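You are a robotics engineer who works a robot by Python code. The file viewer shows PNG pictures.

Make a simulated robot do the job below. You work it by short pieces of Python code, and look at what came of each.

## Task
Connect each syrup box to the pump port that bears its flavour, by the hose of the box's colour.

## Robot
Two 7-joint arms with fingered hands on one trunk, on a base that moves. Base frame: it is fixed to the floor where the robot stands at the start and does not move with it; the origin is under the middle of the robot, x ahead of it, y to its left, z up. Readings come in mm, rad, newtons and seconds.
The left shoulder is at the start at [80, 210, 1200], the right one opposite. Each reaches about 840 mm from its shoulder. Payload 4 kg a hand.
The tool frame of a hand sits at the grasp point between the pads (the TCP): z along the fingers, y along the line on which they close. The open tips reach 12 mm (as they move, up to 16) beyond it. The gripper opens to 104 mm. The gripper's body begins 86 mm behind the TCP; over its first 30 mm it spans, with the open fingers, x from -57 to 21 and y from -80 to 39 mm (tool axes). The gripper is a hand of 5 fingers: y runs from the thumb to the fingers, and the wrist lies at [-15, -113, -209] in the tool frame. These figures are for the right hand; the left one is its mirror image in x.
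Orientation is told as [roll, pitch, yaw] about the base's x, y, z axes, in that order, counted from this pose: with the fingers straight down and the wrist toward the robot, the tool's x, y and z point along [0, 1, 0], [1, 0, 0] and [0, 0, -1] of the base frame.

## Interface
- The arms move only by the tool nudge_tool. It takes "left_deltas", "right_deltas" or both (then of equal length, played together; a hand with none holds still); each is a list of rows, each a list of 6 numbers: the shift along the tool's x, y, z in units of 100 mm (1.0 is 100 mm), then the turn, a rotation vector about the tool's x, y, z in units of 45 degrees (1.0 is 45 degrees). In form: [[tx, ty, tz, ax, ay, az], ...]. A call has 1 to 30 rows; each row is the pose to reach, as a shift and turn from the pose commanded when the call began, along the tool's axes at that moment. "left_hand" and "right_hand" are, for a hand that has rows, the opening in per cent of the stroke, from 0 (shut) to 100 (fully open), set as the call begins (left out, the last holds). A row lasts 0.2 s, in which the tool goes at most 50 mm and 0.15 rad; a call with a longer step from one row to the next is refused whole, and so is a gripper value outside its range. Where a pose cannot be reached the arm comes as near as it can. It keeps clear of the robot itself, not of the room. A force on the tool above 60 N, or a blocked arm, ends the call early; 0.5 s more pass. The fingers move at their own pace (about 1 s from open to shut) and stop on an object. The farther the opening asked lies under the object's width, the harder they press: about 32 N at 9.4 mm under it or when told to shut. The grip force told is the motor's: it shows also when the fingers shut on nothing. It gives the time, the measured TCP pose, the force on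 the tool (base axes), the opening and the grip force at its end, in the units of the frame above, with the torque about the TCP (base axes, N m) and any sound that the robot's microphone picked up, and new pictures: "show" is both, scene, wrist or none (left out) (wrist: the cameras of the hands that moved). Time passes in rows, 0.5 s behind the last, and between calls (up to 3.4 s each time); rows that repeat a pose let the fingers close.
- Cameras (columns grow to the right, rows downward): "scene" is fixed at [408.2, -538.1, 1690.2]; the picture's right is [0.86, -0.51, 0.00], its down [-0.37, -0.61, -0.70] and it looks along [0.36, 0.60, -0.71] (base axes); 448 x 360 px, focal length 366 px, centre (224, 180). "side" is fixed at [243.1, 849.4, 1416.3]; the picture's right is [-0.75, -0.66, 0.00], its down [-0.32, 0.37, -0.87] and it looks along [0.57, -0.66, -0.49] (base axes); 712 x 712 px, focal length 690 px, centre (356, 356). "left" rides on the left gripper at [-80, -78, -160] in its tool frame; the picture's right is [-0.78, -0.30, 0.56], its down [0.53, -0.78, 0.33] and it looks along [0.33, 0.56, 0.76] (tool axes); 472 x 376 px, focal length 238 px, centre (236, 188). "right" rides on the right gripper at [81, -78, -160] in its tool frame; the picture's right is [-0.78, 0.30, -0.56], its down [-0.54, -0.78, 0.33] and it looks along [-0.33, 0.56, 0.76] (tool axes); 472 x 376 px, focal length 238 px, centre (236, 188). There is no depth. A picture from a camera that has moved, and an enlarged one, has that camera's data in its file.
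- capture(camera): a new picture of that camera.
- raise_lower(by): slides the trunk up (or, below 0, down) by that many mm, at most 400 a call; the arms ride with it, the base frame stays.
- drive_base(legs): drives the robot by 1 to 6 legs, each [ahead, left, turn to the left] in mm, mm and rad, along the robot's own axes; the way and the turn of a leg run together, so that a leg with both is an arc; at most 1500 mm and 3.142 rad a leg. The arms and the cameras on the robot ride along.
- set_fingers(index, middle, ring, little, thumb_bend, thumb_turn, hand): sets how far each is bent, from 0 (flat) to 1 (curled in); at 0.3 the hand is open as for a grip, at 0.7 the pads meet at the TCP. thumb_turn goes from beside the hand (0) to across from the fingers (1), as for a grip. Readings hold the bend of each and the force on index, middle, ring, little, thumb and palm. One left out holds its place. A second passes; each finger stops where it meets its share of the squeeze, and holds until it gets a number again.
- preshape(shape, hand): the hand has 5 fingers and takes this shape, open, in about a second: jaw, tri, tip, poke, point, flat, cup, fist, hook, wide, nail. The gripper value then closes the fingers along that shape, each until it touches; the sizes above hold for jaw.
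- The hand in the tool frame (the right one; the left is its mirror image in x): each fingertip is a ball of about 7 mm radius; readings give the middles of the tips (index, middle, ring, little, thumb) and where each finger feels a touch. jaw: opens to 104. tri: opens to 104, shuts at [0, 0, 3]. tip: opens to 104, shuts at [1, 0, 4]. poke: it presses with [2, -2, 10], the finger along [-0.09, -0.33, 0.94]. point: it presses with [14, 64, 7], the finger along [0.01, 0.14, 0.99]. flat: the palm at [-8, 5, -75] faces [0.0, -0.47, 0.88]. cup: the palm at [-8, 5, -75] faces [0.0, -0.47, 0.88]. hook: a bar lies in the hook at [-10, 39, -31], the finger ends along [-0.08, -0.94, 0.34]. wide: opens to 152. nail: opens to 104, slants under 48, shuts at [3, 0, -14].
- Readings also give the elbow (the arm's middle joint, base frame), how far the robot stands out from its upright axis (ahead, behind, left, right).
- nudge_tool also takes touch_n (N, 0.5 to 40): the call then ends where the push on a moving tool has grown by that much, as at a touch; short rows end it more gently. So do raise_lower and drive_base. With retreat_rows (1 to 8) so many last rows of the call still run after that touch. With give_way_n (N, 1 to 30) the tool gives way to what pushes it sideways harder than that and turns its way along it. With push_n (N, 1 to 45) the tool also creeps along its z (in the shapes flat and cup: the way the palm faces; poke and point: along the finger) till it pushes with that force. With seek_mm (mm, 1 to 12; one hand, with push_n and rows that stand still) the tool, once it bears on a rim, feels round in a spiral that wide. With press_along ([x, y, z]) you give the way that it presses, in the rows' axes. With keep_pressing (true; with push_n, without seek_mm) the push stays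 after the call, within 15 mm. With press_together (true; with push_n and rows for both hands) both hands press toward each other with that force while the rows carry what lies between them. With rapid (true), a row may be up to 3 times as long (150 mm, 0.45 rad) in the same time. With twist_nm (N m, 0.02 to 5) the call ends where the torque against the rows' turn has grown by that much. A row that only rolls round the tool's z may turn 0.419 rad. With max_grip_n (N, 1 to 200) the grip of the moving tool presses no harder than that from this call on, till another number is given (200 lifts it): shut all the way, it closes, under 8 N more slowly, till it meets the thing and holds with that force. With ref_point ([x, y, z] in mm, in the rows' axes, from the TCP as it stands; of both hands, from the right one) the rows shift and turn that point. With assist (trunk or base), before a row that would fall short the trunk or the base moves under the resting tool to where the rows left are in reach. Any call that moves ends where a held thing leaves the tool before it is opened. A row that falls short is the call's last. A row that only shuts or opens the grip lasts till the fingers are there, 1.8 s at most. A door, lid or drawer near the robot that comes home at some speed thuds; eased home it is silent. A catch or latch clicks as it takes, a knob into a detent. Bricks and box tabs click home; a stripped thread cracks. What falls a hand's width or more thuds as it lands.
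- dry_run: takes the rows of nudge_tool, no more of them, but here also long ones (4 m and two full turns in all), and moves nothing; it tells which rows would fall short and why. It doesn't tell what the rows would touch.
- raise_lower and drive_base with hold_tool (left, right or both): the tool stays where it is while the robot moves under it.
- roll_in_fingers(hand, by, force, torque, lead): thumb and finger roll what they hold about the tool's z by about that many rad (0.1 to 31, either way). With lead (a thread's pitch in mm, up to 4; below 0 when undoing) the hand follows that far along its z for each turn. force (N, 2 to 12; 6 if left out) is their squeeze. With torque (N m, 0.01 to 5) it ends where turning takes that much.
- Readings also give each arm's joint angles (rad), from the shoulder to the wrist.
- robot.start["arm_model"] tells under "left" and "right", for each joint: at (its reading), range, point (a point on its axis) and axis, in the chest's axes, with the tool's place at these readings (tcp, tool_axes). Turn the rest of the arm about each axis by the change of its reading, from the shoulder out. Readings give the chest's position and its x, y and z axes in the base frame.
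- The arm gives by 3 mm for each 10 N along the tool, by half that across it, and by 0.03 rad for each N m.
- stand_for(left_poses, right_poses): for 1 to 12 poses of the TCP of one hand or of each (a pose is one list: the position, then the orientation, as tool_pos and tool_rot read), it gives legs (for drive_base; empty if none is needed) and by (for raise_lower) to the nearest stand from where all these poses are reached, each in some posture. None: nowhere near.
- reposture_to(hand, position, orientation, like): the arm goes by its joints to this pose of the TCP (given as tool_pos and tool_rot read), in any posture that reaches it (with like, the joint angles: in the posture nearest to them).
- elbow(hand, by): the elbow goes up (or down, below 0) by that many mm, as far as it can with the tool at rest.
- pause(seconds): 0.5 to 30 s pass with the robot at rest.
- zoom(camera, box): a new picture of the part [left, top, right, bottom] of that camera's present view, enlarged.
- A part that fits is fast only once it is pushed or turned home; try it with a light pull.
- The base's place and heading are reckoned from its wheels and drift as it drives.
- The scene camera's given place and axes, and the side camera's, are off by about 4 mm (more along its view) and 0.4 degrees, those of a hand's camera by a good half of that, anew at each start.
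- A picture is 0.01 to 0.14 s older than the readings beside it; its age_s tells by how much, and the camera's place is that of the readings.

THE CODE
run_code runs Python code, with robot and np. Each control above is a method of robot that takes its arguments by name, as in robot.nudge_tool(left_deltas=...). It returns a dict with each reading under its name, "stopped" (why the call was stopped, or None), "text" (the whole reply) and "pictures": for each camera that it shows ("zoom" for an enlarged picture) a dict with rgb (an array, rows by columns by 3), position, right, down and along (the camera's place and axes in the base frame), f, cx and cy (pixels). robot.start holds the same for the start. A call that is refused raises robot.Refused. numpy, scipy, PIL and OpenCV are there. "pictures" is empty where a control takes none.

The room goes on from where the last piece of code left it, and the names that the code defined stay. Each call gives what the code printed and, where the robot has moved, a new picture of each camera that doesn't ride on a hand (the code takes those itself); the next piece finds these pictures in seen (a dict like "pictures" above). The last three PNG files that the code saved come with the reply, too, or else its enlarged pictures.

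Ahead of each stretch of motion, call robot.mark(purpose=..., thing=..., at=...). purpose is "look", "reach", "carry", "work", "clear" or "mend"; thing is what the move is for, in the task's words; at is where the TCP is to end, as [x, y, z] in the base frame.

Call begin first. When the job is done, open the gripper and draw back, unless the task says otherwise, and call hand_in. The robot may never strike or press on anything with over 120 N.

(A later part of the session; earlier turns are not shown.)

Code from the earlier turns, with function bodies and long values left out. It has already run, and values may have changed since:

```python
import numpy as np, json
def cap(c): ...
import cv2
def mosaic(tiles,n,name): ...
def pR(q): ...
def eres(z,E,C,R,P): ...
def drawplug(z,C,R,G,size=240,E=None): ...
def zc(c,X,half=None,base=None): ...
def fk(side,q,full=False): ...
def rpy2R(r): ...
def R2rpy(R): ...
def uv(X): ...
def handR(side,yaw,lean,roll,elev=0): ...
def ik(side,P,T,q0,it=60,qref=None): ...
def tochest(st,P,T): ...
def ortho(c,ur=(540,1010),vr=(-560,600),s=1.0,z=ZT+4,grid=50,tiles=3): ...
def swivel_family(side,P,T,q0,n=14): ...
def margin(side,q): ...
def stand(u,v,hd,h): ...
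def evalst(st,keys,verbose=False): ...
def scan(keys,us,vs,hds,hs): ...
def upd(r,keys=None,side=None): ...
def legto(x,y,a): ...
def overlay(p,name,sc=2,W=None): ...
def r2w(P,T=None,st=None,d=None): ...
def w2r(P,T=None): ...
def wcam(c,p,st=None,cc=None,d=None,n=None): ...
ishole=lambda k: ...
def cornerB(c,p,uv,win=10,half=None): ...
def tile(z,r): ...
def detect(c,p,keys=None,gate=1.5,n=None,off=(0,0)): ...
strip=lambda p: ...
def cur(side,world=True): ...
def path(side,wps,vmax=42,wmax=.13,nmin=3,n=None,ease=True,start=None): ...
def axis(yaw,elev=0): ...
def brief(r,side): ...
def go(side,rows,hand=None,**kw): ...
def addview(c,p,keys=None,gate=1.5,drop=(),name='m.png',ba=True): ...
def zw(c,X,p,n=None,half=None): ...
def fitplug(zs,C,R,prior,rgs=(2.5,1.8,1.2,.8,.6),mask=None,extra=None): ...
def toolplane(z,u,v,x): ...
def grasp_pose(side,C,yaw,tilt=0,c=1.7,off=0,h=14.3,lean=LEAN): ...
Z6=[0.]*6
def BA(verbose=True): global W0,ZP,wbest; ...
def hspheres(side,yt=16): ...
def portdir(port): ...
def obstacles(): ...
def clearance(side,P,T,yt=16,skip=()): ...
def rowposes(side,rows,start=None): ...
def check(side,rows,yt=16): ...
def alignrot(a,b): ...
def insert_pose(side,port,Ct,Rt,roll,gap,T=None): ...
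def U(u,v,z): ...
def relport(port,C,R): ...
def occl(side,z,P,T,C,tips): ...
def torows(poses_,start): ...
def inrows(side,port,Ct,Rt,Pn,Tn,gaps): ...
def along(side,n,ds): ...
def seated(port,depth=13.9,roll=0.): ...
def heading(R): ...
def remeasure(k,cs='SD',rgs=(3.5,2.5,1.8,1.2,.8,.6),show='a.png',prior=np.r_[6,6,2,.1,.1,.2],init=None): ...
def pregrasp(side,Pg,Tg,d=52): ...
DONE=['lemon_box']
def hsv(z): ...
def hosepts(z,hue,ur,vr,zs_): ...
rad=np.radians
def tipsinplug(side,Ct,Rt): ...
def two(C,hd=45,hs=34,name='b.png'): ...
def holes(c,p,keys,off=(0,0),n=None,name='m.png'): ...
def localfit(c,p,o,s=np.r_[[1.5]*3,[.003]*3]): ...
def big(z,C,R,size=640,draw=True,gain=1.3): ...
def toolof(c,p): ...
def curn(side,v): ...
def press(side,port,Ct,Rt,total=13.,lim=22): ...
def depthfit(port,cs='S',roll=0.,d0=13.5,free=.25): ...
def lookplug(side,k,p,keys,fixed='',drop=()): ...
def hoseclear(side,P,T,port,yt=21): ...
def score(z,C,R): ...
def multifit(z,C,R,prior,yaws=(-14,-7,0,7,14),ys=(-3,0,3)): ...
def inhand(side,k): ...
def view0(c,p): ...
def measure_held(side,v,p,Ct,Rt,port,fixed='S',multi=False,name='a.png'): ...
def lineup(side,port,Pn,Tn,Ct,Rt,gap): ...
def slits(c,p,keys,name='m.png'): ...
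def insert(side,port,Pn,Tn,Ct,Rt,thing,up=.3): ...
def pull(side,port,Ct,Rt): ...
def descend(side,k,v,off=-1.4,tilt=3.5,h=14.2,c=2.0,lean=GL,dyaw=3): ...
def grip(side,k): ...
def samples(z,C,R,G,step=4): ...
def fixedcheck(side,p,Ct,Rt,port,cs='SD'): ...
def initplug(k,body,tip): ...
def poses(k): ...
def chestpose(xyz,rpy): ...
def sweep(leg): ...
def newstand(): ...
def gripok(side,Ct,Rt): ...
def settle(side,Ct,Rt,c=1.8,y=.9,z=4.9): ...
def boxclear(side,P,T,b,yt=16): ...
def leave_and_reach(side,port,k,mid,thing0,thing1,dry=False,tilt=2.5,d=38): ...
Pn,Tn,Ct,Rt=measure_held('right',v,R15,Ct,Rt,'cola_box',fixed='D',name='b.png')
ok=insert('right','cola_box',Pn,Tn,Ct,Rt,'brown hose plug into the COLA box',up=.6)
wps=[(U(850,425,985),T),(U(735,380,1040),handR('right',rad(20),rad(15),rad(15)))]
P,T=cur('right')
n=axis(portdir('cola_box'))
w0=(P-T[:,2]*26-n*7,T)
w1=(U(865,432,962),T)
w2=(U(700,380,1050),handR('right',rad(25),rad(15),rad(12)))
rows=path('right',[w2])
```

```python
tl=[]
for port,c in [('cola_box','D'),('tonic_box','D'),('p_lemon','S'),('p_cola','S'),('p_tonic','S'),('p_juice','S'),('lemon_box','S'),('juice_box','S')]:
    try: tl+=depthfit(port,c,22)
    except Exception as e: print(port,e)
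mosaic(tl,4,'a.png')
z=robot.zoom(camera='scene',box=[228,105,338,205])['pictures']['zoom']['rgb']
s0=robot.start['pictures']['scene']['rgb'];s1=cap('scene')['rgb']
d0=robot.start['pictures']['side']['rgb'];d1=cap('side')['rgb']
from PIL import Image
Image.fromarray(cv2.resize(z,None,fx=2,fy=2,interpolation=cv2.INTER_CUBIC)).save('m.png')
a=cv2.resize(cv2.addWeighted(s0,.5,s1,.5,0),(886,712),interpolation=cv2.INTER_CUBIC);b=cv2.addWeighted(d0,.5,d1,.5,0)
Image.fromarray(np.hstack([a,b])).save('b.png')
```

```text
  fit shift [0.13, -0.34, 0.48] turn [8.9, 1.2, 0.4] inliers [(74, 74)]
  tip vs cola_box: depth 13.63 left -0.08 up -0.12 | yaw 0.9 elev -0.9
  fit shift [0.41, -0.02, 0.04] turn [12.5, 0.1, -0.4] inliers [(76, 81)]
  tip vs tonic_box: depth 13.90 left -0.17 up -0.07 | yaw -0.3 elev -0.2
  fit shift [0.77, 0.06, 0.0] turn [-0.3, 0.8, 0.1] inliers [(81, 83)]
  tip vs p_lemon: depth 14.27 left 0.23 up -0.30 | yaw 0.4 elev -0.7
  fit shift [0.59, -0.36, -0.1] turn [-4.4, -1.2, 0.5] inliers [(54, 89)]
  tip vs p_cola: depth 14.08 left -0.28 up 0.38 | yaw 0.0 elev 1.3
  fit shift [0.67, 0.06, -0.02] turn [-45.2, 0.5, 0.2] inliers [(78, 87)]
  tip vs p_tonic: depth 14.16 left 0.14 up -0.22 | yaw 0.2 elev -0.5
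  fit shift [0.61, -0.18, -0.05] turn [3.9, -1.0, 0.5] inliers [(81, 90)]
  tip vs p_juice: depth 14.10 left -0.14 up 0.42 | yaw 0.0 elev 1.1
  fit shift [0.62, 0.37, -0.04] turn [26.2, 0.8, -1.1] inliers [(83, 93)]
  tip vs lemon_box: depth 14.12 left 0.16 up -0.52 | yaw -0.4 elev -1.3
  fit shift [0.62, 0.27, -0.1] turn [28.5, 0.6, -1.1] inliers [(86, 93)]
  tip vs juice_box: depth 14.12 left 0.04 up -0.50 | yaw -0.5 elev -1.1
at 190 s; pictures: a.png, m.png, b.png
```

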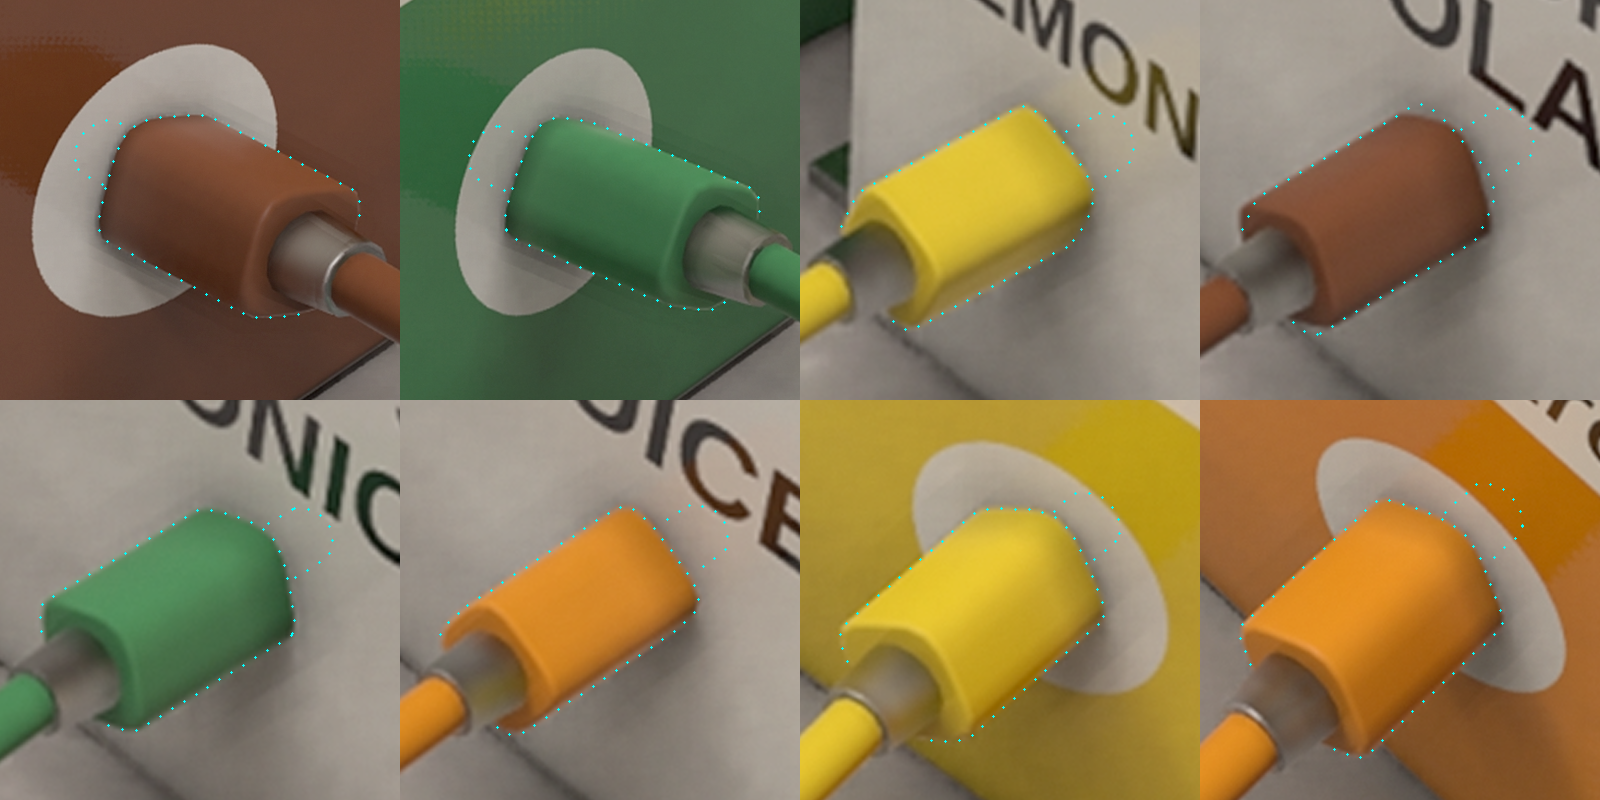

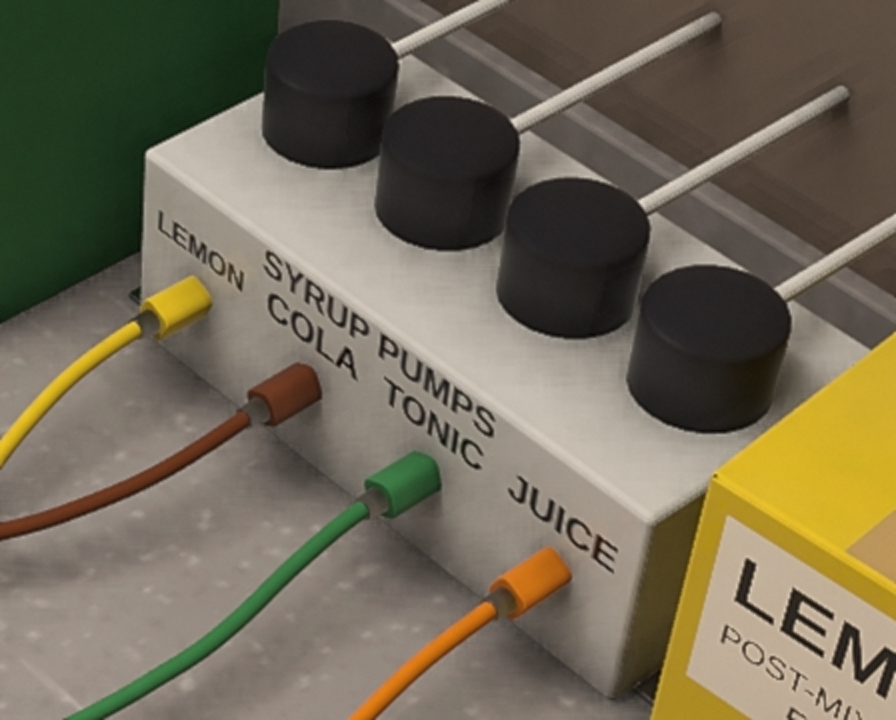

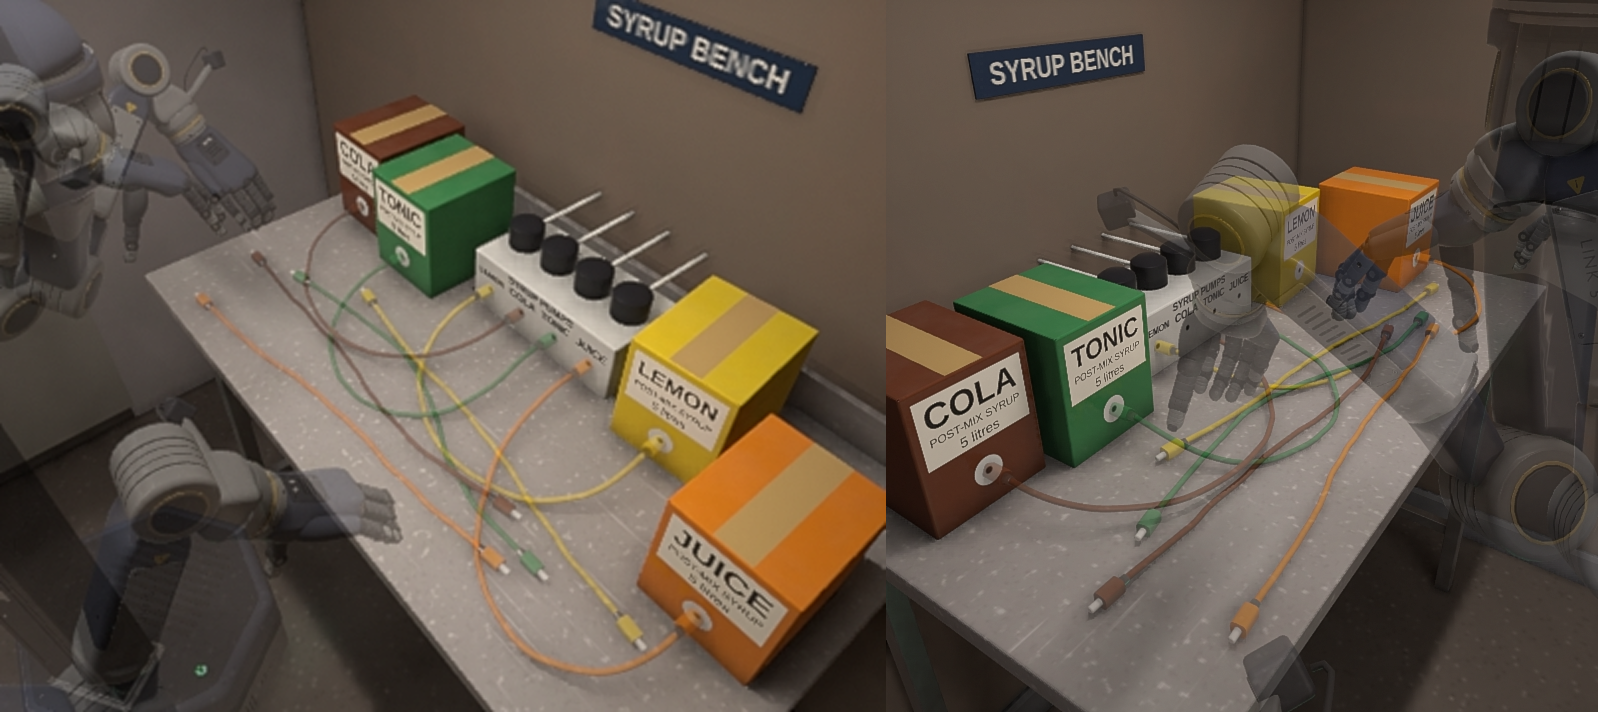

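Request:
hand_in()

```text
Handed in.
```

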